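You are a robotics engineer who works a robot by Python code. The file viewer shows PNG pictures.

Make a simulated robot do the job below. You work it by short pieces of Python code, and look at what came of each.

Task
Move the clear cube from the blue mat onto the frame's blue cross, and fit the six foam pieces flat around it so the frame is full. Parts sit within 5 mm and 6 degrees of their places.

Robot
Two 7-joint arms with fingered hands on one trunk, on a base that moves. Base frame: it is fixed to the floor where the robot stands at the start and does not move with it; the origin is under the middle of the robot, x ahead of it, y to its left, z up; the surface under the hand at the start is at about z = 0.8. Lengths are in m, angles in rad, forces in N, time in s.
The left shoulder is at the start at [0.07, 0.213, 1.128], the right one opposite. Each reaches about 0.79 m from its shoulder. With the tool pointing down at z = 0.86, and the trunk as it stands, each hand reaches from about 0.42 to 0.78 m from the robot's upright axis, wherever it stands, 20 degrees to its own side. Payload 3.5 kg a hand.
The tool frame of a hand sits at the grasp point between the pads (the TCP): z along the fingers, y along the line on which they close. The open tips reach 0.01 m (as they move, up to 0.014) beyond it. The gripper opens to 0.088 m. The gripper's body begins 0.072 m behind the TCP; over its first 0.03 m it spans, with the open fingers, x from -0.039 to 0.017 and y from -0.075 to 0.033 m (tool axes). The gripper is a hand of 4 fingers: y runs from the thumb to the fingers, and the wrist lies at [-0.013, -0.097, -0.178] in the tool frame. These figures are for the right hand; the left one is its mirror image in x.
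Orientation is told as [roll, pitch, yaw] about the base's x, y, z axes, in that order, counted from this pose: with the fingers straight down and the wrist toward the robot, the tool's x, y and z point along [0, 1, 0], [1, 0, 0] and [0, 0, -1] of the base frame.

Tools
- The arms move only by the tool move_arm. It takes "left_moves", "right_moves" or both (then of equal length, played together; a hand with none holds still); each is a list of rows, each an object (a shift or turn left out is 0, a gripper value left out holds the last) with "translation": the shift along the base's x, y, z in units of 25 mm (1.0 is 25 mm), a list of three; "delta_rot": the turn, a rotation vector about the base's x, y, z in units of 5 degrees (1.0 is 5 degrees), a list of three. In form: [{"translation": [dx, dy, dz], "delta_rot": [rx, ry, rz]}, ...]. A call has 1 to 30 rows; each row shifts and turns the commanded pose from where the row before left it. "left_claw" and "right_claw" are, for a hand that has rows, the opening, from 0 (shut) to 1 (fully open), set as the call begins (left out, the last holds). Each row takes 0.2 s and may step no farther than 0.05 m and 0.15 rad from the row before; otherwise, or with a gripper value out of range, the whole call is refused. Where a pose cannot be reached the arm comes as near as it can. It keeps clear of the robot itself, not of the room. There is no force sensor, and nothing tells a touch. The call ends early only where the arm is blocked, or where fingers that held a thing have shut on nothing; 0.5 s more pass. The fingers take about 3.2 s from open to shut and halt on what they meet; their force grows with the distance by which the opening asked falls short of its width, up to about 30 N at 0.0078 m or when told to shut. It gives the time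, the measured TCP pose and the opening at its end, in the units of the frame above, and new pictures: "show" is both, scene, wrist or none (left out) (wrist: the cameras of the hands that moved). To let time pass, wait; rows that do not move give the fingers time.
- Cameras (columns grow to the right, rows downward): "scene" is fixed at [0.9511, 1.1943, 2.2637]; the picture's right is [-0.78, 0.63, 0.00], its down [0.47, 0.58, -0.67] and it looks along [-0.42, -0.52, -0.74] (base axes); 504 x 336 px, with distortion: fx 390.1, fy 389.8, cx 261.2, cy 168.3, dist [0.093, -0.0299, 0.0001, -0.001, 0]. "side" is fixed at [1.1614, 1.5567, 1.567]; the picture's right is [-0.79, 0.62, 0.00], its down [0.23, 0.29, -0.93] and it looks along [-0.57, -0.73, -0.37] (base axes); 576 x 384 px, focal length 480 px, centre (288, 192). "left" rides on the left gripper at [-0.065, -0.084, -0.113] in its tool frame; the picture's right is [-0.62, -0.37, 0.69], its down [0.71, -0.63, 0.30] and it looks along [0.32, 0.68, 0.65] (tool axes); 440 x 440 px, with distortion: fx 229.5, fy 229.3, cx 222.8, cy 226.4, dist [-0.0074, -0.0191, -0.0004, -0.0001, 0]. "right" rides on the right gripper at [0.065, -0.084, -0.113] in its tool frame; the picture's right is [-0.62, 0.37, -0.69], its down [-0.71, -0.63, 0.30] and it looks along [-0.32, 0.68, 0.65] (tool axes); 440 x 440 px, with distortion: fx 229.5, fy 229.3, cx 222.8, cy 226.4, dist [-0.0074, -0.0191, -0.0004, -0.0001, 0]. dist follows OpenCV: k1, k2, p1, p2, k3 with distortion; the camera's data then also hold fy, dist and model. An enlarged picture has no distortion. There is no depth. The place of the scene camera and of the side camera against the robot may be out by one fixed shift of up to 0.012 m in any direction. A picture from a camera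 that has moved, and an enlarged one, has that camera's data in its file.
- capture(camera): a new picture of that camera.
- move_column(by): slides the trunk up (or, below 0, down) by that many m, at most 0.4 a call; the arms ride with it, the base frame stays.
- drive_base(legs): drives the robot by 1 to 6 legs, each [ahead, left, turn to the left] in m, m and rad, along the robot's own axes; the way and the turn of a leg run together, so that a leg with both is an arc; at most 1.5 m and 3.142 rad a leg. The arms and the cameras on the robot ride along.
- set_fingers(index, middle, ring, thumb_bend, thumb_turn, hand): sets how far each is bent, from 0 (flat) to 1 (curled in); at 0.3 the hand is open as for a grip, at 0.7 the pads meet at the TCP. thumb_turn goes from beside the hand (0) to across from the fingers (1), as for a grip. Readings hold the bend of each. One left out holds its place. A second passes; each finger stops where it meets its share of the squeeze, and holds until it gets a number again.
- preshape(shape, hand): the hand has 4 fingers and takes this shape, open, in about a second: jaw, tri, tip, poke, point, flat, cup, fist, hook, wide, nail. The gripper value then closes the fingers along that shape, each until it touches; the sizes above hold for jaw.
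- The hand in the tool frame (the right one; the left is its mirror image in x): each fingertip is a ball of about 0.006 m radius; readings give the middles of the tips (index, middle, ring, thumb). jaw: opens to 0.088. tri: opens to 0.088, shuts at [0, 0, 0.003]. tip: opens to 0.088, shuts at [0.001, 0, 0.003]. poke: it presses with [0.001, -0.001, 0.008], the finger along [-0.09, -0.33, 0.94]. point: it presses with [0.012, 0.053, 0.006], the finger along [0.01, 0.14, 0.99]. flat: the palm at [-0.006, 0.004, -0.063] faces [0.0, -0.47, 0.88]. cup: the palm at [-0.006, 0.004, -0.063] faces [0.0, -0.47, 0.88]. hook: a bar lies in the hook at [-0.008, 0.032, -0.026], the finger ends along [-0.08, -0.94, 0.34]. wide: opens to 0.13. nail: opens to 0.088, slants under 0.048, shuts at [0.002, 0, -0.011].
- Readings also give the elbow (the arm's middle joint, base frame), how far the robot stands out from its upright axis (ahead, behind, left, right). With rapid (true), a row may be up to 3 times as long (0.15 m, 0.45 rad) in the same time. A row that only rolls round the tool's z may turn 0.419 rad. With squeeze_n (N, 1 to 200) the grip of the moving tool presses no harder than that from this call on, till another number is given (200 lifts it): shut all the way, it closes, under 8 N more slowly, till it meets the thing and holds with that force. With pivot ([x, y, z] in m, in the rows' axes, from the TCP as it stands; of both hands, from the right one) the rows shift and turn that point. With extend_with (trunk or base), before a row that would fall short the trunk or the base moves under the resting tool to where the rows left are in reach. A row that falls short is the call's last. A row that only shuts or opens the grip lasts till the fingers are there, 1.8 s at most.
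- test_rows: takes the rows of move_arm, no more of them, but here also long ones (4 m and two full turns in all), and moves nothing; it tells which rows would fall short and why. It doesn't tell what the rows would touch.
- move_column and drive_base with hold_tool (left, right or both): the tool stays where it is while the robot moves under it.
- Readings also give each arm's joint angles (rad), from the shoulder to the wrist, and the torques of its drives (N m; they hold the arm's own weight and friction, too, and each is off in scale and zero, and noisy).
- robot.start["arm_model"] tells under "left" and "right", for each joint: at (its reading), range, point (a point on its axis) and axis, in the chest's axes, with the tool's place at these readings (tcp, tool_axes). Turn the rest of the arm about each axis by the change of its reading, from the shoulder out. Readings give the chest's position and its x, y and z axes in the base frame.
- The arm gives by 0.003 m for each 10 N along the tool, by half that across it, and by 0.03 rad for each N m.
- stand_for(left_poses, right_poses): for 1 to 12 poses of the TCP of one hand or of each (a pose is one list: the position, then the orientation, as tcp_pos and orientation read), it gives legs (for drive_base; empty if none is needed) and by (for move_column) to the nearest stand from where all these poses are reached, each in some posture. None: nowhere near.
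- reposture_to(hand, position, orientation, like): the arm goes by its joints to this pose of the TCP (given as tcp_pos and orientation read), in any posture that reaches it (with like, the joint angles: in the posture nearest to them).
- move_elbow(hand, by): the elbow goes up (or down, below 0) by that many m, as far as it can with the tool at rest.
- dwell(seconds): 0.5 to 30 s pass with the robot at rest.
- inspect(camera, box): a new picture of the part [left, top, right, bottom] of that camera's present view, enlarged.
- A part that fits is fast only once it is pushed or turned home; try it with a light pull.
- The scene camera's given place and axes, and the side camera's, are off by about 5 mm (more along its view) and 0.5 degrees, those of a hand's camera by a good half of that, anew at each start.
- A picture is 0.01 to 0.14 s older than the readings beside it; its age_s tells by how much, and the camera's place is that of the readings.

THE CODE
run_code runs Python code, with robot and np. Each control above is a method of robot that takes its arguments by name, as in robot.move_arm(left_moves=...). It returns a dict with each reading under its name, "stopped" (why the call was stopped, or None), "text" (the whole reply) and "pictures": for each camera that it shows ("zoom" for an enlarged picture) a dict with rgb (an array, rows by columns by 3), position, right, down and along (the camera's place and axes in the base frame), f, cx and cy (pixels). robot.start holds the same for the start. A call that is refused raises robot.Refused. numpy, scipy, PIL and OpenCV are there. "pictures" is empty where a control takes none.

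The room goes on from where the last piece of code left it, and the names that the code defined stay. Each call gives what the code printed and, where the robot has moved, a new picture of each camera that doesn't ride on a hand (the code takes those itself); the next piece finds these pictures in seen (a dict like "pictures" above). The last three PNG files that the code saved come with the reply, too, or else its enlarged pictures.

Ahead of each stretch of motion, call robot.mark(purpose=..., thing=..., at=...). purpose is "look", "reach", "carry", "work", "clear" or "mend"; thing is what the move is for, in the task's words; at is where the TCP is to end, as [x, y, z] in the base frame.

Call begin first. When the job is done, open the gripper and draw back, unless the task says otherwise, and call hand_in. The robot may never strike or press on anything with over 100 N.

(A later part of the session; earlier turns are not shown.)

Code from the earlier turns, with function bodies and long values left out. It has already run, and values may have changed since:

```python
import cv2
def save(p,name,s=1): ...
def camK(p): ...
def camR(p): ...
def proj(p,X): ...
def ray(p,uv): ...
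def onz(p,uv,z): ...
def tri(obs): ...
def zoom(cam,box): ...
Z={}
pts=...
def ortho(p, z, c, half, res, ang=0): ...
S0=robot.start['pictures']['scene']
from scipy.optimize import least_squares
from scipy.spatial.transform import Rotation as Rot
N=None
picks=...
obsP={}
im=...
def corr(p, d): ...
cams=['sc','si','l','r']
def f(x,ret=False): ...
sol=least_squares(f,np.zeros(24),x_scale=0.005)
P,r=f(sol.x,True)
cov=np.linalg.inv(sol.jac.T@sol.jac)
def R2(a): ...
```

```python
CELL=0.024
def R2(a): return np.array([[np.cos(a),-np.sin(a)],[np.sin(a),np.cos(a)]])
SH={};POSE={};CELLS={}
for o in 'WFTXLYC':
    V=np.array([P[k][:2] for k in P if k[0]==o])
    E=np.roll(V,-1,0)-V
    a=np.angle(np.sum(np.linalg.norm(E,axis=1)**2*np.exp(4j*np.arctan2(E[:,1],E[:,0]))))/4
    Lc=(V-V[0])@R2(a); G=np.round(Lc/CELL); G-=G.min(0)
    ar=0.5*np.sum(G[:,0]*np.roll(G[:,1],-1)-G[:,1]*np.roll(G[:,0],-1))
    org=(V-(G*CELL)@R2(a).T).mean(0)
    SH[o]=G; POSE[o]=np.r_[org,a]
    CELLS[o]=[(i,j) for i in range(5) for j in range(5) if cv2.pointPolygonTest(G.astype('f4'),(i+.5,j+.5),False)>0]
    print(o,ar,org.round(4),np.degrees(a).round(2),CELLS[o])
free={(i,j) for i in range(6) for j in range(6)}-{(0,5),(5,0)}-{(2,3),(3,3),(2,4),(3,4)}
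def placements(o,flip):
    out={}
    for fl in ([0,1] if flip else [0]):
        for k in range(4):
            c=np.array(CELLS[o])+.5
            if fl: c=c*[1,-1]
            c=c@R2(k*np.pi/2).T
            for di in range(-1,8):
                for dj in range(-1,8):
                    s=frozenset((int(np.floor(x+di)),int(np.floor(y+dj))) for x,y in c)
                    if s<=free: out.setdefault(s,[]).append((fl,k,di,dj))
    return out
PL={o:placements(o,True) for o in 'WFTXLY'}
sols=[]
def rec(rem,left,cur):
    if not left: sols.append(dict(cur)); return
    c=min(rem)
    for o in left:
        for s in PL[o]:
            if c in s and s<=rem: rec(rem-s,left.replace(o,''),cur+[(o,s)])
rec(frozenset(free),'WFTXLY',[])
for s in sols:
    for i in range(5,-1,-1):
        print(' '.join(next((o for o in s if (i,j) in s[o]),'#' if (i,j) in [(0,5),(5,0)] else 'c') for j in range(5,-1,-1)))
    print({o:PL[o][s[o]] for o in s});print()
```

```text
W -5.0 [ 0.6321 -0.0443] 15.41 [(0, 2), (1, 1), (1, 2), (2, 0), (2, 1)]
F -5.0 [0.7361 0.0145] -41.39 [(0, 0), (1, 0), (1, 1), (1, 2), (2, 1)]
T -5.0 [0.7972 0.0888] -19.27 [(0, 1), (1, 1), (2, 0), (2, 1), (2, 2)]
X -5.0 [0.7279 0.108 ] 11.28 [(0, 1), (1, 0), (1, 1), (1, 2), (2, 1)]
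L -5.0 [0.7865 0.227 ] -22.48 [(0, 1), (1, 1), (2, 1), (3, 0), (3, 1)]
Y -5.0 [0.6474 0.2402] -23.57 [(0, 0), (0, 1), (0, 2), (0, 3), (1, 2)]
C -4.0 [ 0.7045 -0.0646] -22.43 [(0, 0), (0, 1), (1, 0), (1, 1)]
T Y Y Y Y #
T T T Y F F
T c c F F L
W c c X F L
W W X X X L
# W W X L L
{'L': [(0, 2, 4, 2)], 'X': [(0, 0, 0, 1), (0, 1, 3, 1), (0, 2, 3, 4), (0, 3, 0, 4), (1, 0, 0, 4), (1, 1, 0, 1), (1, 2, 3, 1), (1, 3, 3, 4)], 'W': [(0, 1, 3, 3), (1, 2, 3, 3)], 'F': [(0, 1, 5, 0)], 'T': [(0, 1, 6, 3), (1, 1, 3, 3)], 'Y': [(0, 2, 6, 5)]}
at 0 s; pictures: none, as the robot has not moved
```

```python
lib=r'''
from scipy.ndimage import map_coordinates, gaussian_filter1d
def inset_poly(G,cell,d):
    G=np.array(G,float)
    ar=0.5*np.sum(G[:,0]*np.roll(G[:,1],-1)-G[:,1]*np.roll(G[:,0],-1))
    E=np.roll(G,-1,0)-G; E/=np.linalg.norm(E,axis=1)[:,None]
    n=np.c_[-E[:,1],E[:,0]]*np.sign(ar)
    return G*cell+d*(n+np.roll(n,1,0))
FIN=np.array([(-3,-3),(2,-3),(2,-2),(3,-2),(3,3),(-2,3),(-2,2),(-3,2)],float)
FOUT=np.array([(-3,-3),(3,-3),(3,3),(-3,3)],float)
def loop(V,z):
    A=np.c_[V,np.full(len(V),z)]; return np.stack([A,np.roll(A,-1,0)],1)
def verts(V,z0,z1):
    return np.stack([np.c_[V,np.full(len(V),z0)],np.c_[V,np.full(len(V),z1)]],1)
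def edges(o,S):
    g=lambda k:float(S[k][0])
    if o=='Fr':
        Vi=inset_poly(FIN,g('cell'),-g('fgap')); Vo=inset_poly(FOUT,g('cell'),-g('fout'))
        l,w=g('xl'),g('xw')
        cr=np.array([(l,-w),(l,w),(w,w),(w,l),(-w,l),(-w,w),(-l,w),(-l,-w),(-w,-w),(-w,-l),(w,-l),(w,-w)])@R2(np.pi/4).T+[0,g('cell')]
        return np.concatenate([loop(Vi,g('fh')),loop(Vo,g('fh')),loop(cr,g('xz')),loop(Vo,0)])
    if o=='M':
        V=np.array([(-1,-1),(1,-1),(1,1),(-1,1)])*S['mat']
        return np.concatenate([loop(V,0),loop(V,-g('mh'))])
    if o=='C':
        V=np.array([(-1,-1),(1,-1),(1,1),(-1,1)])*g('cw')/2; h=g('ch')
    else:
        V=inset_poly(OUT[o],g('cell'),g('ins')); h=g('h')
    return np.concatenate([loop(V,h),loop(V,0),verts(V,0,h)])
def boxes(o,S):
    g=lambda k:float(S[k][0]); c=g('cell')
    if o=='M': return []
    if o=='C': w=g('cw')/2; return [((-w,-w,0),(w,w,g('ch')))]
    if o=='Fr':
        i=3*c+g('fgap');u=3*c+g('fout');h=g('fh');n=2*c+g('fgap')
        return [((-u,-u,0),(-i,u,h)),((i,-u,0),(u,u,h)),((-u,-u,0),(u,-i,h)),((-u,i,0),(u,u,h)),((n,-u,0),(u,-n,h)),((-u,n,0),(-n,u,h)),((-u,-u,-.008),(u,u,0))]
    d=g('ins');B=[];C=CC[o]
    for a in C:
        for b in C:
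            if abs(np.abs(a-b).sum()-1)<1e-6 and (a<=b+1e-6).all():
                B.append((np.r_[(a-.5)*c+d,0],np.r_[(b+.5)*c-d,g('h')]))
    return B
def Rp(x): # pose = x,y,z, tilt x, tilt y (world), yaw
    return Rot.from_rotvec([x[3],x[4],0]).as_matrix()@Rot.from_rotvec([0,0,x[5]]).as_matrix()
def W(o,S,X): return X@Rp(S[o]).T+S[o][:3]
def hidden(X,cam,S,objs,own=None):
    hid=np.zeros(len(X),bool)
    for o in objs:
        R=Rp(S[o]); A=(X-S[o][:3])@R; D=(cam-S[o][:3])@R-A
        D=np.where(np.abs(D)<1e-12,1e-12,D)
        e=5e-5 if o==own else -6e-4
        for lo,hi in boxes(o,S):
            if o!=own and lo[2]<0: continue
            t1=(np.array(lo)+e-A)/D;t2=(np.array(hi)-e-A)/D
            tn=np.minimum(t1,t2).max(1);tf=np.maximum(t1,t2).min(1)
            hid|=(tn<tf)&(tf>0)&(tn<1)
    return hid
HUE={'W':(280,22),'F':(135,25),'T':(0,13),'X':(333,14),'L':(27,11),'Y':(52,10),'M':(217,15)}
def ishue(o,c):
    hsv=cv2.cvtColor(np.clip(c,0,255).astype('f4').reshape(-1,1,3)/255,cv2.COLOR_RGB2HSV).reshape(-1,3)
    h,t=HUE[o]; dh=np.abs((hsv[:,0]-h+180)%360-180)
    return (dh<t)&(hsv[:,1]>{'X':.28,'W':.33,'M':.62}.get(o,.5))&(hsv[:,2]>.07)
def anyhue(c,names='WFTXLY'):
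    return np.any([ishue(o,c) for o in names],0)
def getcam(v,S):
    p=v['p']
    for k in v['c']: p=corr(p,S[k])
    return p
def match(v,S,fit,objs,win_mm):
    p=getcam(v,S); im=v['p']['rgb'].astype('f4'); H,Wd=im.shape[:2]; out=[]
    for o in fit:
        if o in v.get('skip',()): continue
        E=edges(o,S); ei=[];tt=[]
        A=W(o,S,E[:,0]);B=W(o,S,E[:,1])
        if ((A-p['position'])@p['along']).min()<0.02: continue
        a=proj(p,A);b=proj(p,B)
        for i in range(len(E)):
            l=np.linalg.norm(a[i]-b[i])
            if l<8 or l>2e4: continue
            n=int(min(max(1,(l-6)/4),150)); t=(3+(np.arange(n)+.5)/n*(l-6))/l
            ei+= [i]*n; tt+=list(t)
        if not ei: continue
        ei=np.array(ei);tt=np.array(tt)
        X=A[ei]+(B-A)[ei]*tt[:,None]; uv=proj(p,X)
        dist=np.linalg.norm(S[o][:3]-p['position'])
        w=float(np.clip(win_mm*1e-3*p['f']/dist,2.0,40))
        m=w+6
        ok=(uv[:,0]>m)&(uv[:,0]<Wd-m)&(uv[:,1]>m)&(uv[:,1]<H-m)&~hidden(X,p['position'],S,objs,o)
        if v.get('mask') is not None: ok&=~v['mask'](X,p)
        if ok.sum()<2: continue
        ei,tt,uv=ei[ok],tt[ok],uv[ok]
        T=(b-a)[ei];T/=np.linalg.norm(T,axis=1)[:,None];Nn=np.c_[-T[:,1],T[:,0]]
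        s=np.arange(-w-4,w+4.01,.5)
        Q=uv[:,None,None,:]+s[None,:,None,None]*Nn[:,None,None,:]+np.array([-1.5,-.5,.5,1.5])[None,None,:,None]*T[:,None,None,:]-.5
        pr=np.stack([map_coordinates(im[...,c],[Q[...,1],Q[...,0]],order=1,mode='nearest').mean(2) for c in range(3)],-1)
        g=np.linalg.norm(gaussian_filter1d(pr,1.4,axis=1,order=1),axis=2)*2
        pk=np.zeros_like(g,bool); pk[:,1:-1]=(g[:,1:-1]>=g[:,:-2])&(g[:,1:-1]>g[:,2:])
        pk&=(np.abs(s)<=w)[None]&(g>4)
        if o in HUE:
            hm=ishue(o,pr).reshape(g.shape); pk&=np.roll(hm,5,1)|np.roll(hm,-5,1)
        elif o=='Fr':
            hm=anyhue(pr).reshape(g.shape); pk&=~(np.roll(hm,5,1)&np.roll(hm,-5,1))
            bl=ishue('M',pr).reshape(g.shape); isx=(ei>=12)&(ei<24)
            pk[isx]&=(np.roll(bl,5,1)|np.roll(bl,-5,1))[isx]
        sc=np.where(pk,np.sqrt(g)*np.exp(-.5*(s/(w*.8))**2)[None],0)
        k=sc.argmax(1);r=np.arange(len(k));ok=sc[r,k]>0
        k=np.clip(k,1,len(s)-2)
        g0,g1,g2=g[r,k-1],g[r,k],g[r,k+1]
        off=s[k]+.5*.5*(g0-g2)/np.minimum(g0-2*g1+g2,-1e-6)
        F=uv+off[:,None]*Nn
        sig=np.hypot(0.25*np.sqrt(1+(12/np.maximum(g1,1))**2),0.0001*p['f']/dist)
        if ok.sum(): out.append(dict(o=o,ei=ei[ok],t=tt[ok],F=F[ok],N=Nn[ok],sig=sig[ok],mm=dist/p['f']*1e3))
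    return out
def resid(views,M,S):
    r=[];EE={}
    for v,ms in zip(views,M):
        if not ms: continue
        p=getcam(v,S)
        for m in ms:
            o=m['o']
            if o not in EE: EE[o]=W(o,S,edges(o,S))
            E=EE[o][m['ei']];X=E[:,0]+(E[:,1]-E[:,0])*m['t'][:,None]
            r.append(((proj(p,X)-m['F'])*m['N']).sum(1)/m['sig'])
    return np.concatenate(r)
def fit(views,S,free,fitobjs,objs,wins=(3,2,1.2,1),extra=None,prior=None):
    # free: name -> prior sigmas (0 = fixed)
    S={k:np.array(v,float) for k,v in S.items()}
    idx=[(k,i,s) for k,sg in free.items() for i,s in enumerate(np.broadcast_to(sg,S[k].shape)) if s>0]
    x=np.array([S[k][i] for k,i,s in idx]);sg=np.array([s for k,i,s in idx])
    x0=np.array([(prior[k][i] if prior and k in prior else S[k][i]) for k,i,s in idx])
    def put(x):
        for (k,i,s),val in zip(idx,x): S[k][i]=val
    for win in wins:
        M=[match(v,S,fitobjs,objs,win) for v in views]
        r=resid(views,M,S);J=np.zeros((len(r),len(x)))
        re=extra(S) if extra else np.zeros(0); Je=np.zeros((len(re),len(x)))
        for j in range(len(x)):
            y=x.copy();y[j]+=1e-6;put(y);J[:,j]=(resid(views,M,S)-r)/1e-6
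            if extra: Je[:,j]=(extra(S)-re)/1e-6
        dx=np.zeros(len(x))
        for c in ([12,8,5,3,2,2,2] if win>1.5 else [3,2,1.5,1.5,1.5]):
            e=r+J@dx; w=1/(1+(e/c)**2)**2/4
            Hh=J.T@(J*w[:,None])+np.diag(1/sg**2)+Je.T@Je
            dx=-np.linalg.solve(Hh,J.T@(w*r)+(x-x0)/sg**2+Je.T@re)
        x=x+dx;put(x)
    r=resid(views,M,S); sd=np.sqrt(np.diag(np.linalg.inv(Hh)))
    SD={}
    for (k,i,s),d in zip(idx,sd): SD.setdefault(k,np.zeros(S[k].shape))[i]=d
    return S,dict(M=M,r=r,sd=SD,n=len(r),med=float(np.median(np.abs(r))),inl=float(np.mean(np.abs(r)<2.5)))
def overlay(v,S,show,objs,s=2,col=(0,255,255),step=5):
    p=getcam(v,S); im=cv2.resize(v['p']['rgb'],None,fx=s,fy=s,interpolation=cv2.INTER_CUBIC)
    for o in show:
        E=W(o,S,edges(o,S))
        if ((E[:,0]-p['position'])@p['along']).min()<0.02: continue
        for A,B in E:
            n=int(np.clip(np.linalg.norm(np.diff(proj(p,[A,B]),axis=0))*s/step,2,400))
            X=A+(B-A)*np.linspace(0,1,n)[:,None]
            X=X[~hidden(X,p['position'],S,objs,o)]
            if len(X):
                for u in proj(p,X)*s:
                    if 0<=u[0]<im.shape[1] and 0<=u[1]<im.shape[0]: im[int(u[1]),int(u[0])]=col
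    return im
'''
exec(lib)
# outlines in the solved orientation, about each piece's centroid; TGT = centroid in frame cells
OUT={};CC={};TGT={};S={}
for o in 'WFTXLY':
    fl,k,di,dj=PL[o][sols[0][o]][0]
    cen=(np.array(CELLS[o])+.5).mean(0); Rk=np.round(R2(k*np.pi/2))
    OUT[o]=(SH[o]-cen)@Rk.T; CC[o]=(np.array(CELLS[o])+.5-cen)@Rk.T
    TGT[o]=Rk@cen+[di-3,dj-3]
    S[o]=np.r_[POSE[o][:2]+R2(POSE[o][2])@cen*CELL,0.8195,0,0,POSE[o][2]-k*np.pi/2]
TGT['C']=np.array([0,1.])
S['C']=np.r_[POSE['C'][:2]+R2(POSE['C'][2])@[CELL,CELL],0.8195,0,0,POSE['C'][2]]
S['Fr']=np.array([0.7126,-0.4238,0.812,0,0,np.radians(-19.8)])
S['M']=np.r_[np.mean([P[('M',i)] for i in range(4)],0)[:2],0.8195,0,0,np.radians(-21.7)]
for k,v in dict(cell=.024,ins=.0005,h=.024,fgap=.0005,fout=.012,fh=.008,xl=.0225,xw=.003,xz=.0002,mh=.015,cw=.046,ch=.046).items(): S[k]=np.array([v])
S['mat']=np.array([.14,.2])
for i,c in enumerate(cams): S[c]=sol.x[6*i:6*i+6].copy()
Z['l_m4']=zoom('left',[300,105,374,179]);Z['l_m5']=zoom('left',[350,122,424,196]);Z['r_m2']=zoom('right',[55,45,145,135])
Z['si_m2']=zoom('side',[60,208,156,272]);Z['si_m3']=zoom('side',[68,230,164,294])
V0=[dict(p=Z[k],c=[k.split('_')[0]],name=k) for k in Z]
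ALL=['Fr','M','C']+list('WFTXLY')
fr={o:[.01,.01,.01,0,0,.1] for o in ALL if o!='C'}
fr.update(sc=.009,si=.009,l=[.003]*3+[.005]*3,r=[.003]*3+[.005]*3,cell=.001,ins=.001,h=.002,fgap=.002,fout=.002,fh=.002,xl=.003,xw=.001,mh=.002,mat=.003)
ex=lambda S:np.r_[[(S[o][2]-S['M'][2])/5e-5 for o in 'WFTXLY']]
import time;t=time.time()
S1,info=fit(V0,S,fr,[o for o in ALL if o!='C'],ALL,extra=ex,prior={c:np.zeros(6) for c in cams})
print(time.time()-t,info['n'],info['med'],info['inl'])
np.set_printoptions(suppress=True,linewidth=160)
for k in fr: print(k,(S1[k]*1e3).round(2),(info['sd'][k]*1e3).round(2))
for n,k in zip('abc',['r_fr','sc_fr','l_m1']):
    save(overlay(next(v for v in V0 if v['name']==k),S1,ALL,ALL),n+'.png')
```

```text
6.95684552192688 9981 0.5512845025536259 0.9465985372207194
Fr [ 712.42 -425.78  810.99    0.      0.   -343.67] [2.2  2.42 2.06 0.   0.   2.44]
M [ 733.26  108.82  817.95    0.      0.   -379.71] [1.83 1.8  2.05 0.   0.   2.41]
W [  659.9      4.91   818.02     0.       0.   -1309.71] [1.79 1.79 2.05 0.   0.   2.45]
F [  783.38    13.29   818.01     0.       0.   -2291.54] [1.89 1.85 2.05 0.   0.   2.47]
T [  851.37   107.31   818.11     0.       0.   -1905.31] [1.97 1.89 2.05 0.   0.   2.59]
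X [755.51 149.81 818.12   0.     0.   185.88] [1.86 1.82 2.05 0.   0.   2.55]
L [  848.58   234.14   818.17     0.       0.   -3534.22] [2.   1.93 2.05 0.   0.   2.6 ]
Y [  682.18   279.32   818.08     0.       0.   -3553.  ] [1.85 1.87 2.05 0.   0.   2.49]
sc [-1.98  5.97  6.82 13.52  2.47 -4.58] [3.44 1.99 5.22 0.33 1.65 1.8 ]
si [6.06 4.77 3.03 1.55 3.06 0.61] [4.29 1.91 5.31 0.17 2.24 0.9 ]
l [-3.14 -2.74  3.81 -5.9   2.37 -1.28] [1.76 1.77 1.78 1.69 0.82 1.59]
r [ 0.28  2.86 -4.24 -2.86  1.51 -1.23] [1.87 1.98 1.85 1.69 0.81 1.58]
cell [24.03] [0.08]
ins [0.55] [0.01]
h [23.76] [0.08]
fgap [0.57] [0.04]
fout [11.96] [0.06]
fh [8.28] [0.05]
xl [24.91] [0.14]
xw [4.22] [0.04]
mh [16.28] [0.06]
mat [140.11 200.39] [0.44 0.63]
at 0 s; pictures: a.png, b.png, c.png
```

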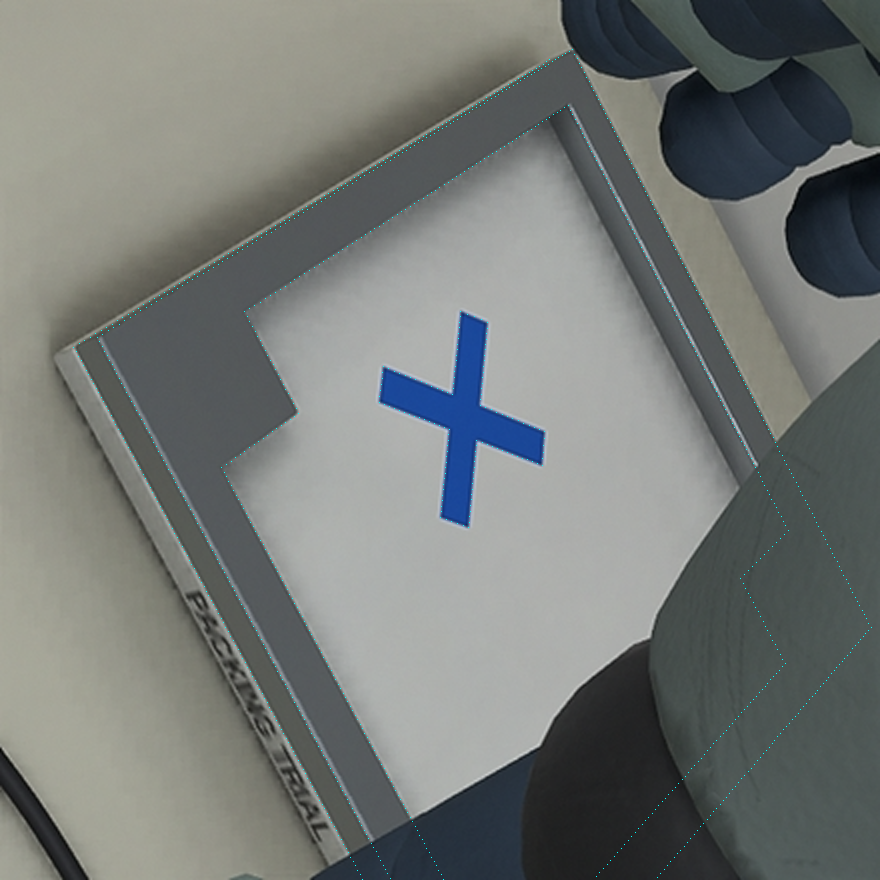

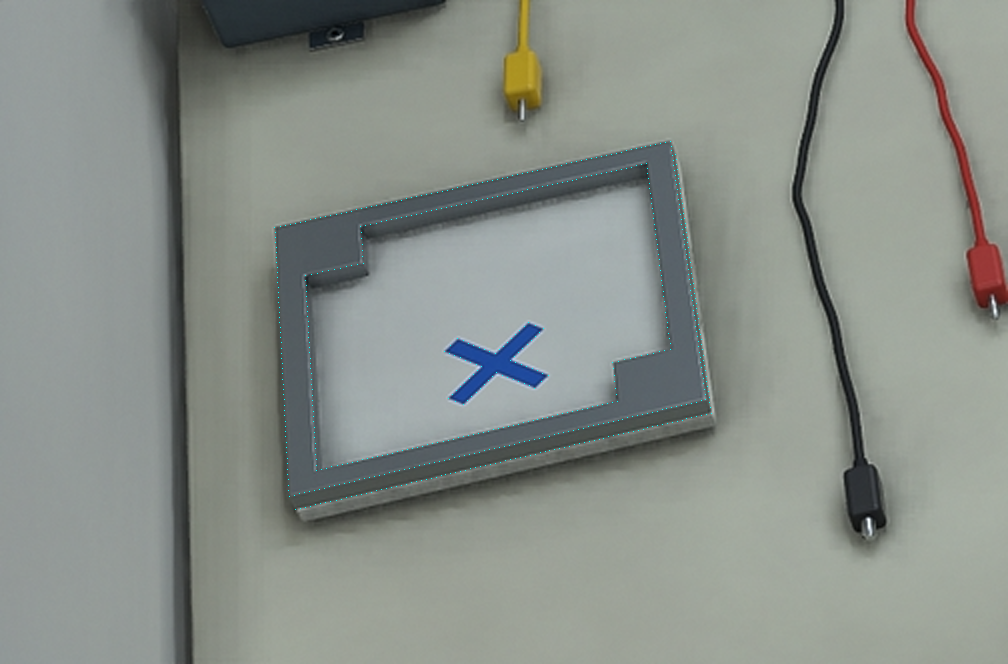

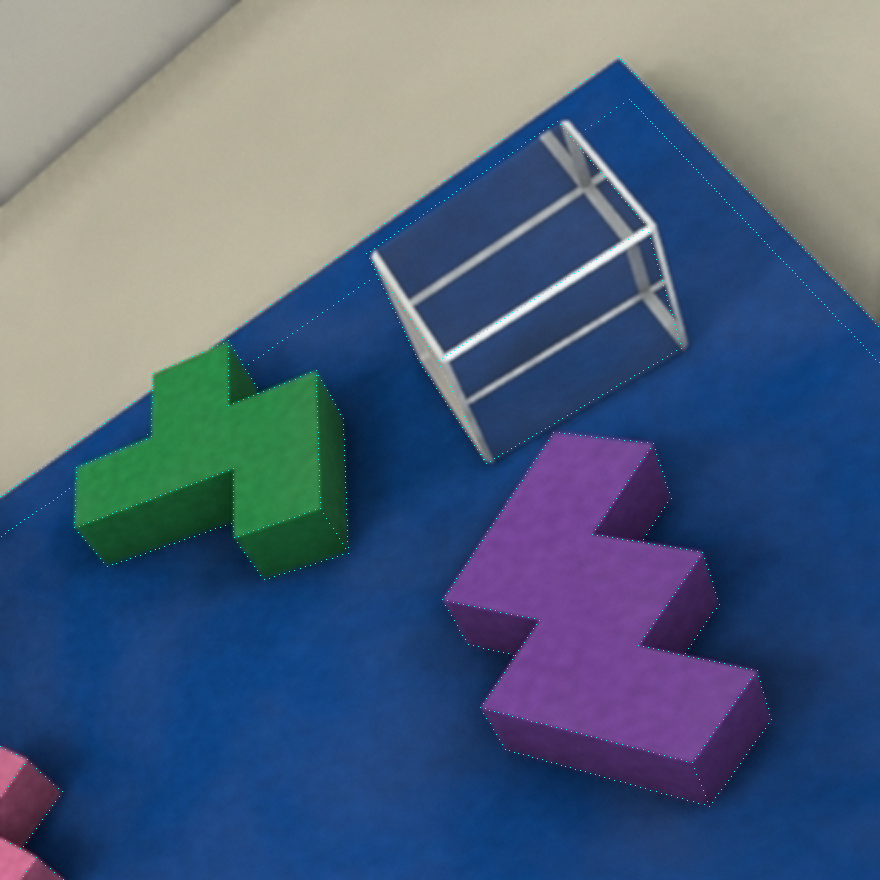

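```python
AM=robot.start['arm_model']
def rodr(a,t):
    K=np.array([[0,-a[2],a[1]],[a[2],0,-a[0]],[-a[1],a[0],0]]); return np.eye(3)+np.sin(t)*K+(1-np.cos(t))*K@K
AMn={h:{k:np.array(v,float) for k,v in AM[h].items()} for h in AM}
for h in AMn: AMn[h]['axis']/=np.linalg.norm(AMn[h]['axis'],axis=1)[:,None]
def fk(h,q):
    m=AMn[h];R=np.eye(3);t=np.zeros(3);ax=[];pt=[]
    for i in range(7):
        a=R@m['axis'][i];p=R@m['point'][i]+t;ax.append(a);pt.append(p)
        Q=rodr(a,q[i]-m['at'][i]);R=Q@R;t=Q@(t-p)+p
    return R@m['tcp']+t,R@m['tool_axes'].T,np.array(ax),np.array(pt)
R0t=np.array([[0,1,0],[1,0,0],[0,0,-1.]]).T
def Rtool(o): return Rot.from_euler('xyz',o).as_matrix()@R0t
def ik(h,p,R,q0,it=60,mar=0.05):
    q=np.array(q0,float);lo,hi=AMn[h]['range'].T;lo=lo+mar;hi=hi-mar
    for _ in range(it):
        x,Rx,ax,pt=fk(h,q);e=np.r_[p-x,0.3*cv2.Rodrigues(R@Rx.T)[0].ravel()]
        if np.linalg.norm(e)<2e-4: return q,True
        J=np.r_[np.cross(ax,x-pt).T,0.3*ax.T]
        for _ in range(3):
            dq=J.T@np.linalg.solve(J@J.T+1e-3*np.eye(6),e)
            bad=((q<=lo)&(dq<0))|((q>=hi)&(dq>0))
            if not bad.any(): break
            J[:,bad]=0
        dq*=min(1,0.3/(np.abs(dq).max()+1e-9));q=np.clip(q+dq,lo,hi)
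    return q,False
h='right'
for dz in (-0.29,-0.2,-0.1):
    print('tcp z - chest z',dz)
    for x in (0.35,0.45,0.5,0.55,0.6,0.65,0.7):
        row=[]
        for y in (0.2,0,-0.2,-0.4,-0.6):
            y0=np.arctan2(y+.213,x-.067)
            q,ok=ik(h,np.array([x,y,dz]),Rtool([0,0,y0]),AMn[h]['at'])
            if not ok: row.append('     -     ');continue
            lim=[]
            for sg in(-1,1):
                qq=q;a=y0
                while abs(a-y0)<3.5:
                    qq,ok=ik(h,np.array([x,y,dz]),Rtool([0,0,a+sg*.1]),qq,30)
                    if not ok:break
                    a+=sg*.1
                lim.append(np.degrees(a))
            row.append('%5.0f %5.0f'%tuple(lim))
        print(x,' | '.join(row))
```

```text
tcp z - chest z -0.29
0.35    33   136 |   -20   192 |      -      |  -234   167 |  -237   147
0.45    19   110 |   -45   207 |  -199   197 |  -227   175 |  -154    52
0.5    21    95 |   -43   181 |  -199   202 |  -224   177 |  -133    33
0.55    41    63 |   -39   133 |  -107   162 |  -153    93 |  -107    13
0.6      -      |   -36   102 |   -90   105 |  -117    67 |   -76   -13
0.65      -      |   -14    72 |   -85    76 |   -87    40 |      -     
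0.7      -      |     7    30 |   -56    41 |   -51     1 |      -     
tcp z - chest z -0.2
0.35    33   142 |   -43   203 |      -      |      -      |  -254   147
0.45    24   116 |   -51   218 |  -199   202 |  -227   175 |  -166    58
0.5    26   101 |   -48   198 |  -199   202 |  -224   177 |  -139    38
0.55    41    69 |   -39   138 |  -102   202 |  -159   105 |  -113    19
0.6      -      |   -36   108 |   -85   110 |  -122    72 |   -82    -7
0.65      -      |   -20    77 |   -90    81 |   -92    45 |      -     
0.7      -      |     1    42 |   -62    53 |   -62    12 |      -     
tcp z - chest z -0.1
0.35    27   147 |      -      |      -      |  -234   167 |  -209    95
0.45    24   122 |      -      |     2   202 |  -227   175 |  -160    52
0.5    32   101 |   -43   169 |  -107   202 |  -184   131 |  -133    38
0.55      -      |   -39   133 |   -96   145 |  -153    99 |  -107    19
0.6      -      |   -30   102 |   -79   110 |  -122    67 |   -82    -7
0.65      -      |   -14    72 |   -67    76 |   -92    40 |      -     
0.7      -      |     1    36 |   -62    47 |   -57    12 |      -
at 0 s; pictures: none, as the robot has not moved
```

```python
h1=zoom('side',[130,112,226,176]);h2=zoom('side',[85,90,181,154]);h3=zoom('right',[140,160,360,380])
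h4=zoom('scene',[140,135,224,191]);h5=zoom('scene',[95,80,179,136])
save(np.vstack([h1['rgb'],h2['rgb']]),'a.png',1.6);save(h3,'b.png',2)
t1=zoom('side',[60,200,340,384]);t2=zoom('scene',[90,170,330,336])
save(np.vstack([t1['rgb'][:,:504],t2['rgb']]),'c.png',1.6)
```

```text
at 0 s; pictures: a.png, b.png, c.png
```

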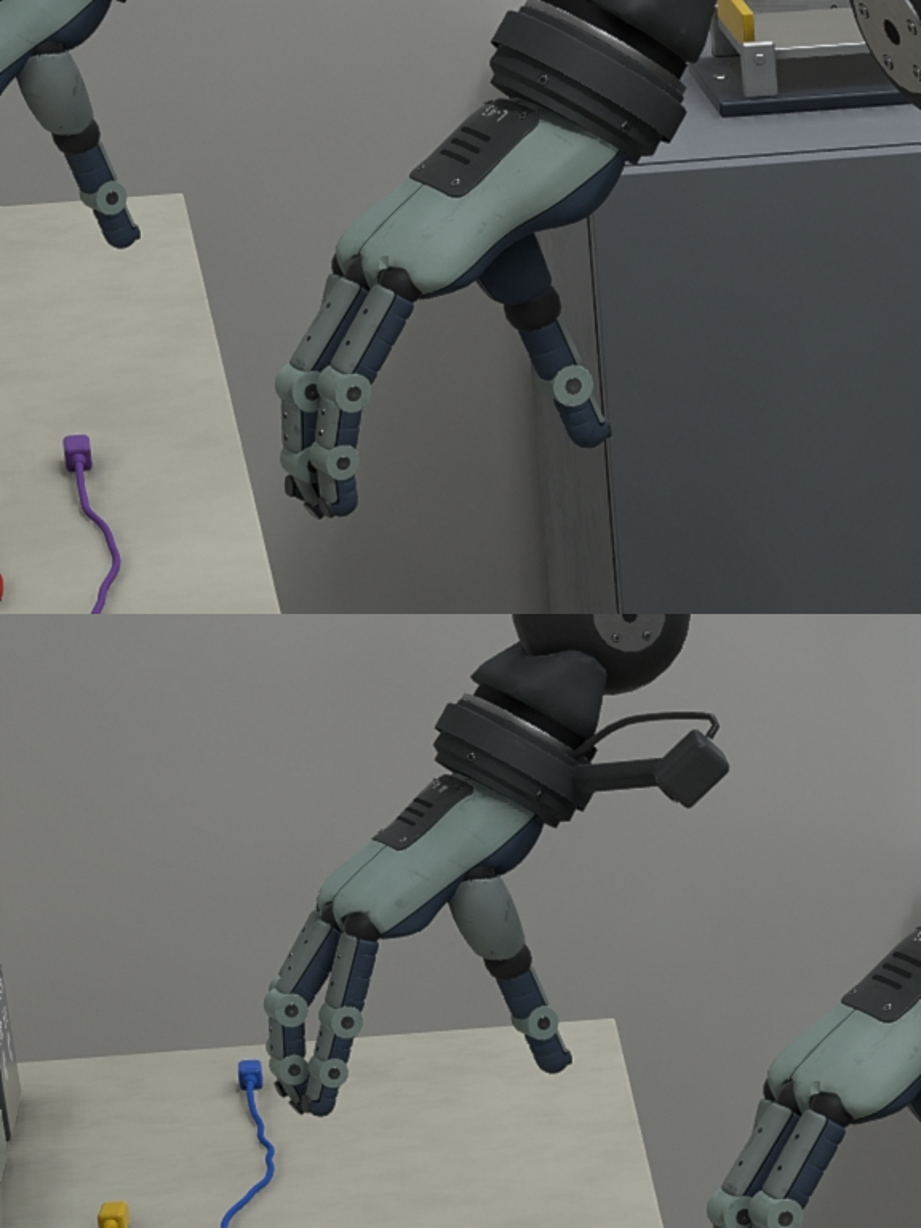

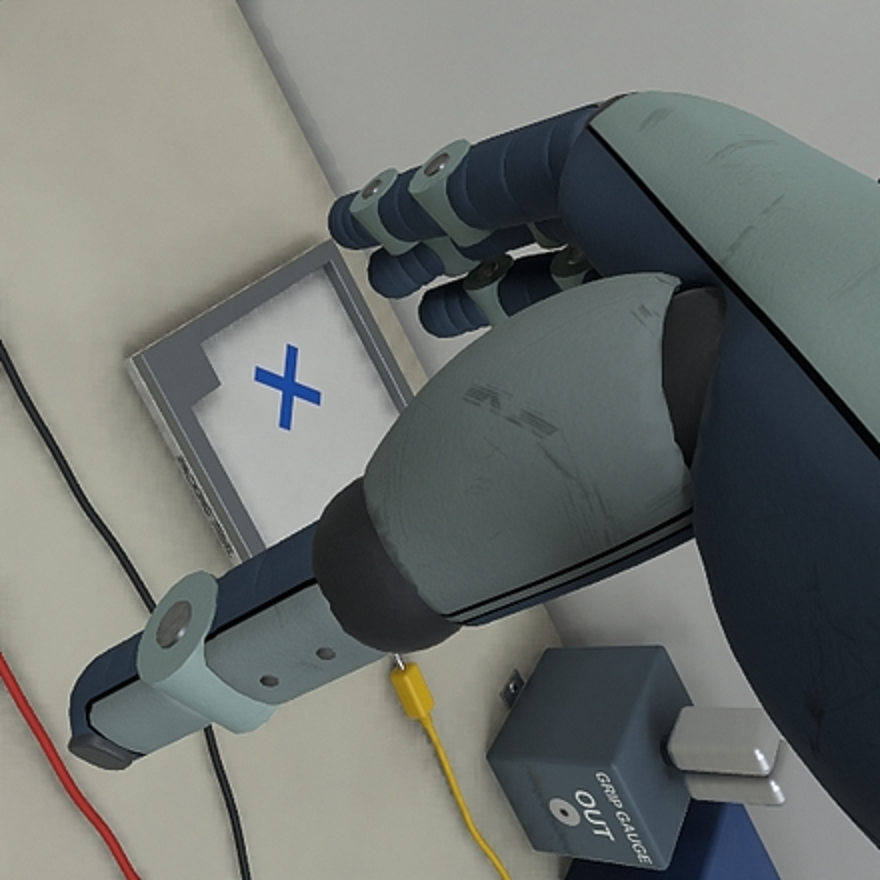

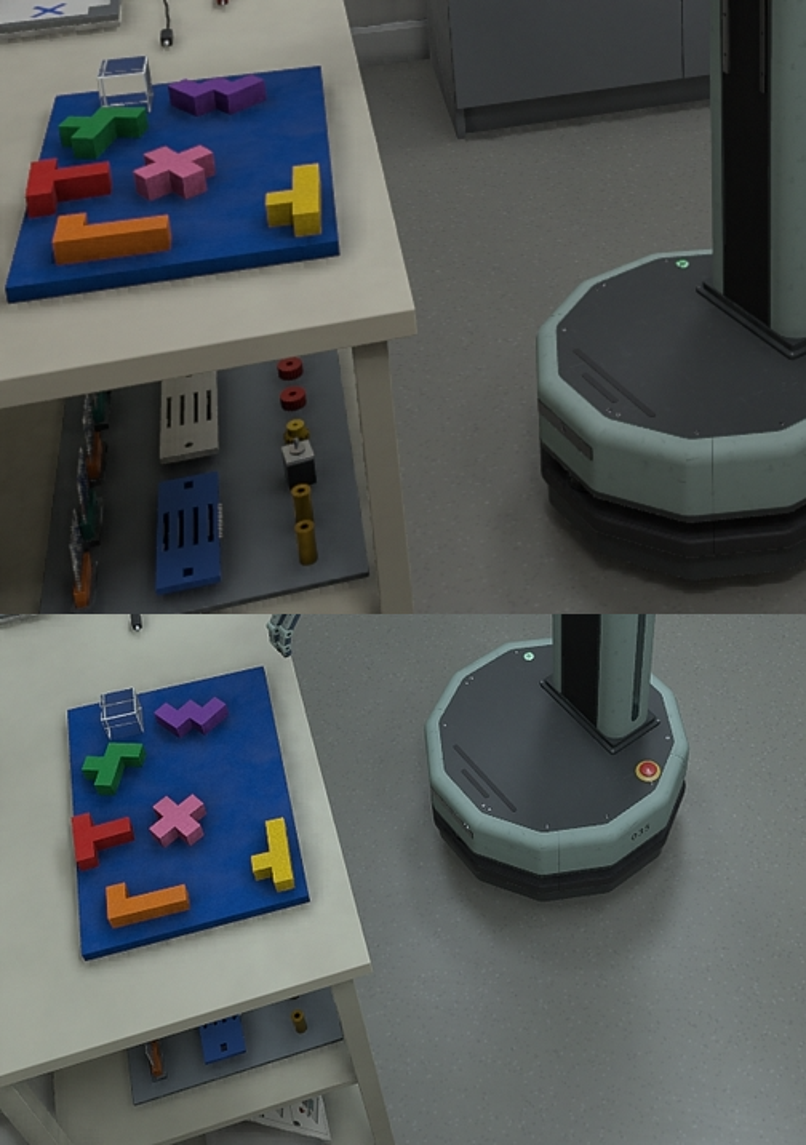

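```python
S=S1
for k,v in dict(cell=.024,ins=.0005,h=.024,fgap=.0005,fout=.012,fh=.008,xl=.025,xw=.0042,mh=.015).items(): S[k]=np.array([v])
S['mat']=np.array([.14,.2])
c=corr(t2,S['sc'])
e=onz(c,np.array([(289,614+2),(368,962),(0,1073)])/1.6-[0,384],0.803); print(e)
d=e[1]-e[0]; TA=np.arctan2(d[1],d[0])-np.pi/2; print(np.degrees(TA))
def ab(X): return np.array(X)[...,:2]@R2(TA)
def xy(A): return np.array(A)@R2(TA).T
print(ab(e))
print('back edge',ab(onz(corr(Z['sc_fr'],S['sc']),np.array([(180,100),(192,650)])/2,0.803)))
print('box',ab(onz(corr(Z['si_fr'],S['si']),np.array([(335,195),(615,168)])/2,0.803)))
for o in ALL: print(o,ab(S[o]).round(3),np.degrees(S[o][5]-TA).round(1))
# grips: TCP in the frame's axes at the placed pose, direction thumb->fingers, width
GR={'C':((0,.024),0,.047),'T':((.036,.036),90,.071),'Y':((.048,-.012),0,.047),'F':((-.009,-.036),-90,.023),
    'L':((-.033,-.060),-90,.023),'W':((-.038,.048),90,.047),'X':((-.036,-.012),0,.071)}
def tgtpose(o,S,off=(0,0)):
    return np.r_[W('Fr',S,np.r_[TGT[o]*CELL+off,0][None])[0],0,0,S['Fr'][5]]
def gpose(o,pose,zg):
    g,psi,w=GR[o]
    return pose[:3]+Rp(pose)@np.r_[np.array(g)-TGT[o]*CELL,zg], pose[5]+np.radians(psi)
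wrap=lambda a:(a+np.pi)%(2*np.pi)-np.pi
KP=[]
for o in 'CTYFLWX':
    for nm,ps in(('pick',S[o]),('put',tgtpose(o,S))):
        p,y=gpose(o,ps,.02);KP.append((o+nm,p,wrap(y)));print(o,nm,ab(p).round(3),np.degrees(wrap(y-TA)).round(1))
def tochest(p,R,st):
    Rc=Rot.from_rotvec([0,0,st[2]]).as_matrix();return (p-np.r_[st[:2],st[3]])@Rc-[.003,0,0],Rc.T@R
def wristdist(st):
    out=[]
    for nm,p,y in KP:
        pc,R=tochest(p,Rtool([0,0,y]),st); out.append(np.linalg.norm(pc+R@[-.013,-.097,-.178]-[.0669,-.213,0]))
    return np.array(out)
m=AMn['right'];print('links',np.linalg.norm(m['point'][3]-m['point'][1]),np.linalg.norm(m['point'][5]-m['point'][3]))
print([k[0] for k in KP])
for th in (30,45,60):
  for b in (.1,.15,.2):
    st=np.r_[xy([.16,b]),TA+np.radians(th),1.127];print(th,b,wristdist(st).round(2))
```

```text
[[ 0.44242215 -0.10230863  0.803     ]
 [ 0.66581661  0.46397179  0.803     ]
 [ 1.07497858  0.3131548   0.803     ]]
-21.528957356999623
[[0.44909968 0.0671855 ]
 [0.44909968 0.67593717]
 [0.88506085 0.68579309]]
back edge [[ 0.95188635 -0.33448747]
 [ 0.94328966  0.01180065]]
box [[ 0.93273154 -0.3651607 ]
 [ 0.83514733 -0.36663472]]
Fr [ 0.819 -0.135] 1.8
M [0.642 0.37 ] -0.2
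C [0.703 0.222] -0.9
W [0.612 0.247] -53.5
F [0.724 0.3  ] -109.8
T [0.753 0.412] -87.6
X [0.648 0.417] 32.2
L [0.703 0.529] -181.0
Y [0.532 0.51 ] -182.0
C pick [0.703 0.222] -0.9
C put [ 0.818 -0.111] 1.8
T pick [0.743 0.412] 2.4
T put [ 0.854 -0.097] 91.8
Y pick [0.54 0.52] 178.0
Y put [ 0.867 -0.145] 1.8
F pick [0.733 0.324] 160.2
F put [ 0.811 -0.171] -88.2
L pick [0.705 0.534] 89.0
L put [ 0.788 -0.196] -88.2
W pick [0.62  0.249] 36.5
W put [ 0.779 -0.088] 91.8
X pick [0.648 0.417] 32.2
X put [ 0.783 -0.148] 1.8
links 0.2965127484611749 0.29243963479665336
['Cpick', 'Cput', 'Tpick', 'Tput', 'Ypick', 'Yput', 'Fpick', 'Fput', 'Lpick', 'Lput', 'Wpick', 'Wput', 'Xpick', 'Xput']
30 0.1 [0.4  0.42 0.56 0.57 0.67 0.47 0.62 0.48 0.63 0.46 0.34 0.5  0.49 0.4 ]
30 0.15 [0.37 0.43 0.52 0.59 0.62 0.49 0.6  0.49 0.6  0.47 0.31 0.52 0.44 0.41]
30 0.2 [0.34 0.45 0.48 0.61 0.58 0.51 0.57 0.5  0.56 0.48 0.28 0.54 0.41 0.44]
45 0.1 [0.34 0.4  0.5  0.56 0.61 0.46 0.57 0.46 0.58 0.44 0.28 0.49 0.43 0.38]
45 0.15 [0.31 0.42 0.46 0.58 0.57 0.48 0.54 0.47 0.54 0.45 0.26 0.51 0.39 0.41]
45 0.2 [0.29 0.44 0.43 0.6  0.52 0.5  0.52 0.48 0.5  0.47 0.23 0.53 0.35 0.44]
60 0.1 [0.3  0.4  0.45 0.56 0.55 0.46 0.53 0.45 0.52 0.44 0.24 0.49 0.37 0.39]
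60 0.15 [0.27 0.43 0.41 0.59 0.51 0.49 0.5  0.47 0.49 0.46 0.22 0.52 0.33 0.42]
60 0.2 [0.26 0.46 0.38 0.61 0.47 0.52 0.49 0.49 0.45 0.48 0.2  0.55 0.3  0.46]
at 0 s; pictures: none, as the robot has not moved
```

```python
def mkrows(poses,p0,R0):
    rows=[]
    for p,R in poses:
        rows.append(dict(translation=[float(v) for v in (p-p0)/.025],delta_rot=[float(v) for v in Rot.from_matrix(R@R0.T).as_rotvec()/np.radians(5)]))
        p0,R0=p,R
    return rows
st0=robot.start
def equiv(p,y,st):
    Rc=Rot.from_rotvec([0,0,st[2]]).as_matrix()
    return (p-np.r_[st[:2],st[3]-1.127])@Rc,y-st[2]
def testseq(st,o):
    p0=np.array(st0['right_tcp_pos']);y0=0.
    K={k[0]:k for k in KP}
    un=lambda y:wrap(y-TA-np.radians(45))+TA+np.radians(45)
    pk,yk=equiv(K[o+'pick'][1],un(K[o+'pick'][2]),st);pp,yp=equiv(K[o+'put'][1],un(K[o+'put'][2]),st)
    up=np.array([0,0,.07]);poses=[]
    for t in np.linspace(0,1,7)[1:]: poses.append((p0+(pk+up-p0)*t,Rtool([0,0,y0+(yk-y0)*t])))
    poses+=[(pk,Rtool([0,0,yk])),(pk+up,Rtool([0,0,yk]))]
    for t in np.linspace(0,1,11)[1:]: poses.append((pk+up+(pp-pk)*t,Rtool([0,0,yk+(yp-yk)*t])))
    poses+=[(pp,Rtool([0,0,yp]))]
    return robot.test_rows(right_moves=mkrows(poses,p0,Rtool([0,0,0])))
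st=np.r_[xy([.155,.1]),TA+np.radians(62),1.127]
for o in 'CTWYFLX':
    r=testseq(st,o);print(o,r['text'])
print(r.keys())
```

```text
C every row is in reach
right fingertips at the last pose, as now bent (base frame): [[0.152, -0.724, 0.829], [0.14, -0.732, 0.828], [0.128, -0.739, 0.831], [0.098, -0.64, 0.83]]
T every row is in reach
right fingertips at the last pose, as now bent (base frame): [[0.192, -0.68, 0.829], [0.2, -0.692, 0.828], [0.207, -0.704, 0.831], [0.109, -0.734, 0.83]]
W right hand would fall short: row 5, 6, 7, 8, 9, 10, 11, 12, 18, 19 (row 5: joint 4 at its end (1 is at the shoulder); short by 0.012 m and 0.017 rad; another posture of the arm reaches the last pose; with extend_with the robot looks for a place from which the rows are in reach)
right fingertips at the last pose, as now bent (base frame): [[0.166, -0.61, 0.829], [0.174, -0.621, 0.828], [0.181, -0.633, 0.831], [0.082, -0.663, 0.83]]
Y every row is in reach
right fingertips at the last pose, as now bent (base frame): [[0.145, -0.782, 0.829], [0.133, -0.79, 0.828], [0.121, -0.797, 0.831], [0.091, -0.699, 0.83]]
F every row is in reach
right fingertips at the last pose, as now bent (base frame): [[0.027, -0.734, 0.829], [0.019, -0.723, 0.828], [0.012, -0.711, 0.831], [0.111, -0.681, 0.83]]
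L every row is in reach
right fingertips at the last pose, as now bent (base frame): [[-0.005, -0.725, 0.829], [-0.013, -0.713, 0.828], [-0.02, -0.701, 0.831], [0.078, -0.671, 0.83]]
X every row is in reach
right fingertips at the last pose, as now bent (base frame): [[0.103, -0.71, 0.829], [0.091, -0.718, 0.828], [0.079, -0.725, 0.831], [0.049, -0.627, 0.83]]
dict_keys(['stopped', 'text', 'every row is in reach', 'right fingertips at the last pose, as now bent (base frame)', 'pictures'])
at 0 s; pictures: scene, side
```

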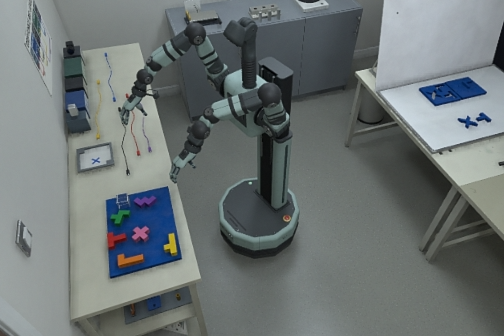

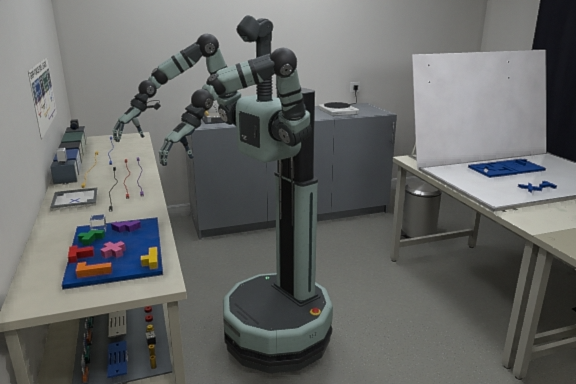

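```python
for a,b,th,zc in [(.155,.1,55,1.127),(.155,.11,50,1.127),(.155,.08,58,1.127),(.155,.08,60,1.17),(.155,.1,55,1.17),(.145,.07,62,1.15),(.145,.05,65,1.15),(.145,.1,55,1.15)]:
    st=np.r_[xy([a,b]),TA+np.radians(th),zc]
    print((a,b,th,zc),wristdist(st).round(2))
    for o in 'CTWYFLX':
        r=testseq(st,o)
        if 'every row is in reach' not in r['text']: print('   ',o,r['text'][:170])
```

```text
(0.155, 0.1, 55, 1.127) [0.31 0.41 0.47 0.56 0.57 0.46 0.54 0.45 0.54 0.44 0.26 0.49 0.39 0.39]
    W right hand would fall short: row 6, 8, 9, 10 (row 6: joint 4 at its end (1 is at the shoulder); short by 0.006 m and 0.017 rad; another posture of the arm reaches the las
(0.155, 0.11, 50, 1.127) [0.32 0.41 0.48 0.57 0.58 0.46 0.55 0.46 0.55 0.44 0.27 0.5  0.4  0.39]
(0.155, 0.08, 58, 1.127) [0.32 0.4  0.47 0.56 0.58 0.46 0.54 0.45 0.55 0.43 0.26 0.49 0.4  0.39]
    W right hand would fall short: row 9, 10 (row 9: joint 4 at its end (1 is at the shoulder); short by 0.037 m and 0.087 rad; another posture of the arm reaches the last pose
(0.155, 0.08, 60, 1.17) [0.33 0.42 0.48 0.57 0.58 0.47 0.55 0.46 0.55 0.45 0.28 0.5  0.41 0.4 ]
(0.155, 0.1, 55, 1.17) [0.33 0.42 0.48 0.57 0.58 0.47 0.55 0.47 0.55 0.45 0.28 0.51 0.41 0.41]
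(0.145, 0.07, 62, 1.15) [0.33 0.41 0.48 0.57 0.58 0.47 0.55 0.46 0.55 0.45 0.27 0.5  0.41 0.4 ]
(0.145, 0.05, 65, 1.15) [0.33 0.41 0.48 0.57 0.59 0.47 0.56 0.46 0.56 0.45 0.28 0.5  0.41 0.4 ]
(0.145, 0.1, 55, 1.15) [0.33 0.42 0.48 0.58 0.58 0.48 0.56 0.47 0.55 0.46 0.27 0.51 0.41 0.41]
    T right hand would fall short: row 18 (row 18: the arm would meet the robot's body; short by 0.008 m and 0.017 rad; another posture of the arm reaches the last pose; with e
at 0 s; pictures: scene, side
```

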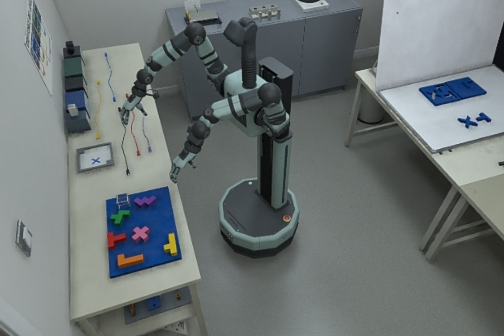

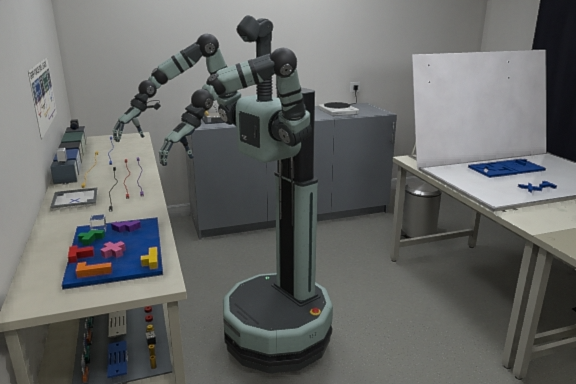

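```python
cs=corr(t2,S['sc']);ci=corr(t1,S['si'])
X,e=tri([(cs,np.array((528,656))/1.6-[0,384]),(ci,np.array((682,264))/1.6)]);print(X,e)
o=onz(cs,np.array([(426,730),(429,780),(455,835),(497,865),(556,874),(620,856),(672,810),(689,755),(440,690),(470,660)])/1.6-[0,384],X[2]-.02)
print(np.c_[o[:,:2],np.linalg.norm(o[:,:2],axis=1)].round(3))
for (a,b,th,zc),os_ in [((.15,.05,52,1.127),'CTW'),((.15,.2,52,1.127),'YFLX')]:
    st=np.r_[xy([a,b]),TA+np.radians(th),zc]
    print((a,b,th,zc),wristdist(st).round(2))
    for o in os_: print('   ',o,testseq(st,o)['text'].split('\n')[0][:170])
# cube size and pose from its top corners
cc=[]
for i in range(4):
    cc.append(tri([(corr(Z[im],S[im.split('_')[0]]),uv) for im,uv in obsP[('C',i)]])[0])
cc=np.array(cc);print(cc,np.linalg.norm(cc-np.roll(cc,1,0),axis=1),cc.mean(0),S['C'])
Z['r_c']=zoom('right',[66,76,128,138]);Z['l_c']=zoom('left',[342,75,412,145])
S['C'][:3]=np.r_[cc.mean(0)[:2],S['M'][2]];S['cw'][0]=.047;S['ch'][0]=.047
for n,k in zip('abc',['r_c','l_c','si_m2']):
    save(overlay(dict(p=Z[k],c=[k.split('_')[0]]),S,['C'],ALL,col=(255,0,0)),n+'.png')
```

```text
[-0.08355197 -0.18910347  0.24541016] [0.00038849261840935155, 0.0003884926184092797]
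[[ 0.186 -0.177  0.257]
 [ 0.25  -0.074  0.261]
 [ 0.284  0.059  0.29 ]
 [ 0.262  0.16   0.307]
 [ 0.189  0.243  0.308]
 [ 0.073  0.287  0.297]
 [-0.07   0.273  0.282]
 [-0.183  0.199  0.27 ]
 [ 0.104 -0.244  0.265]
 [ 0.008 -0.271  0.271]]
(0.15, 0.05, 52, 1.127) [0.36 0.39 0.52 0.55 0.63 0.45 0.58 0.45 0.59 0.43 0.3  0.48 0.45 0.37]
    C every row is in reach
    T every row is in reach
    W every row is in reach
(0.15, 0.2, 52, 1.127) [0.28 0.45 0.41 0.61 0.5  0.51 0.51 0.49 0.49 0.48 0.23 0.55 0.33 0.45]
    Y every row is in reach
    F every row is in reach
    L every row is in reach
    X every row is in reach
[[ 0.74740964 -0.08256071  0.86462288]
 [ 0.70535156 -0.06520173  0.86436173]
 [ 0.72288863 -0.02259276  0.86471064]
 [ 0.76508082 -0.03991748  0.86491559]] [0.04616061 0.04550037 0.04607814 0.04561106] [ 0.73518266 -0.05256817  0.86465271] [ 0.73581491 -0.05154499  0.8195      0.          0.         -0.39148704]
at 0 s; pictures: scene, side, a.png, b.png, c.png
```

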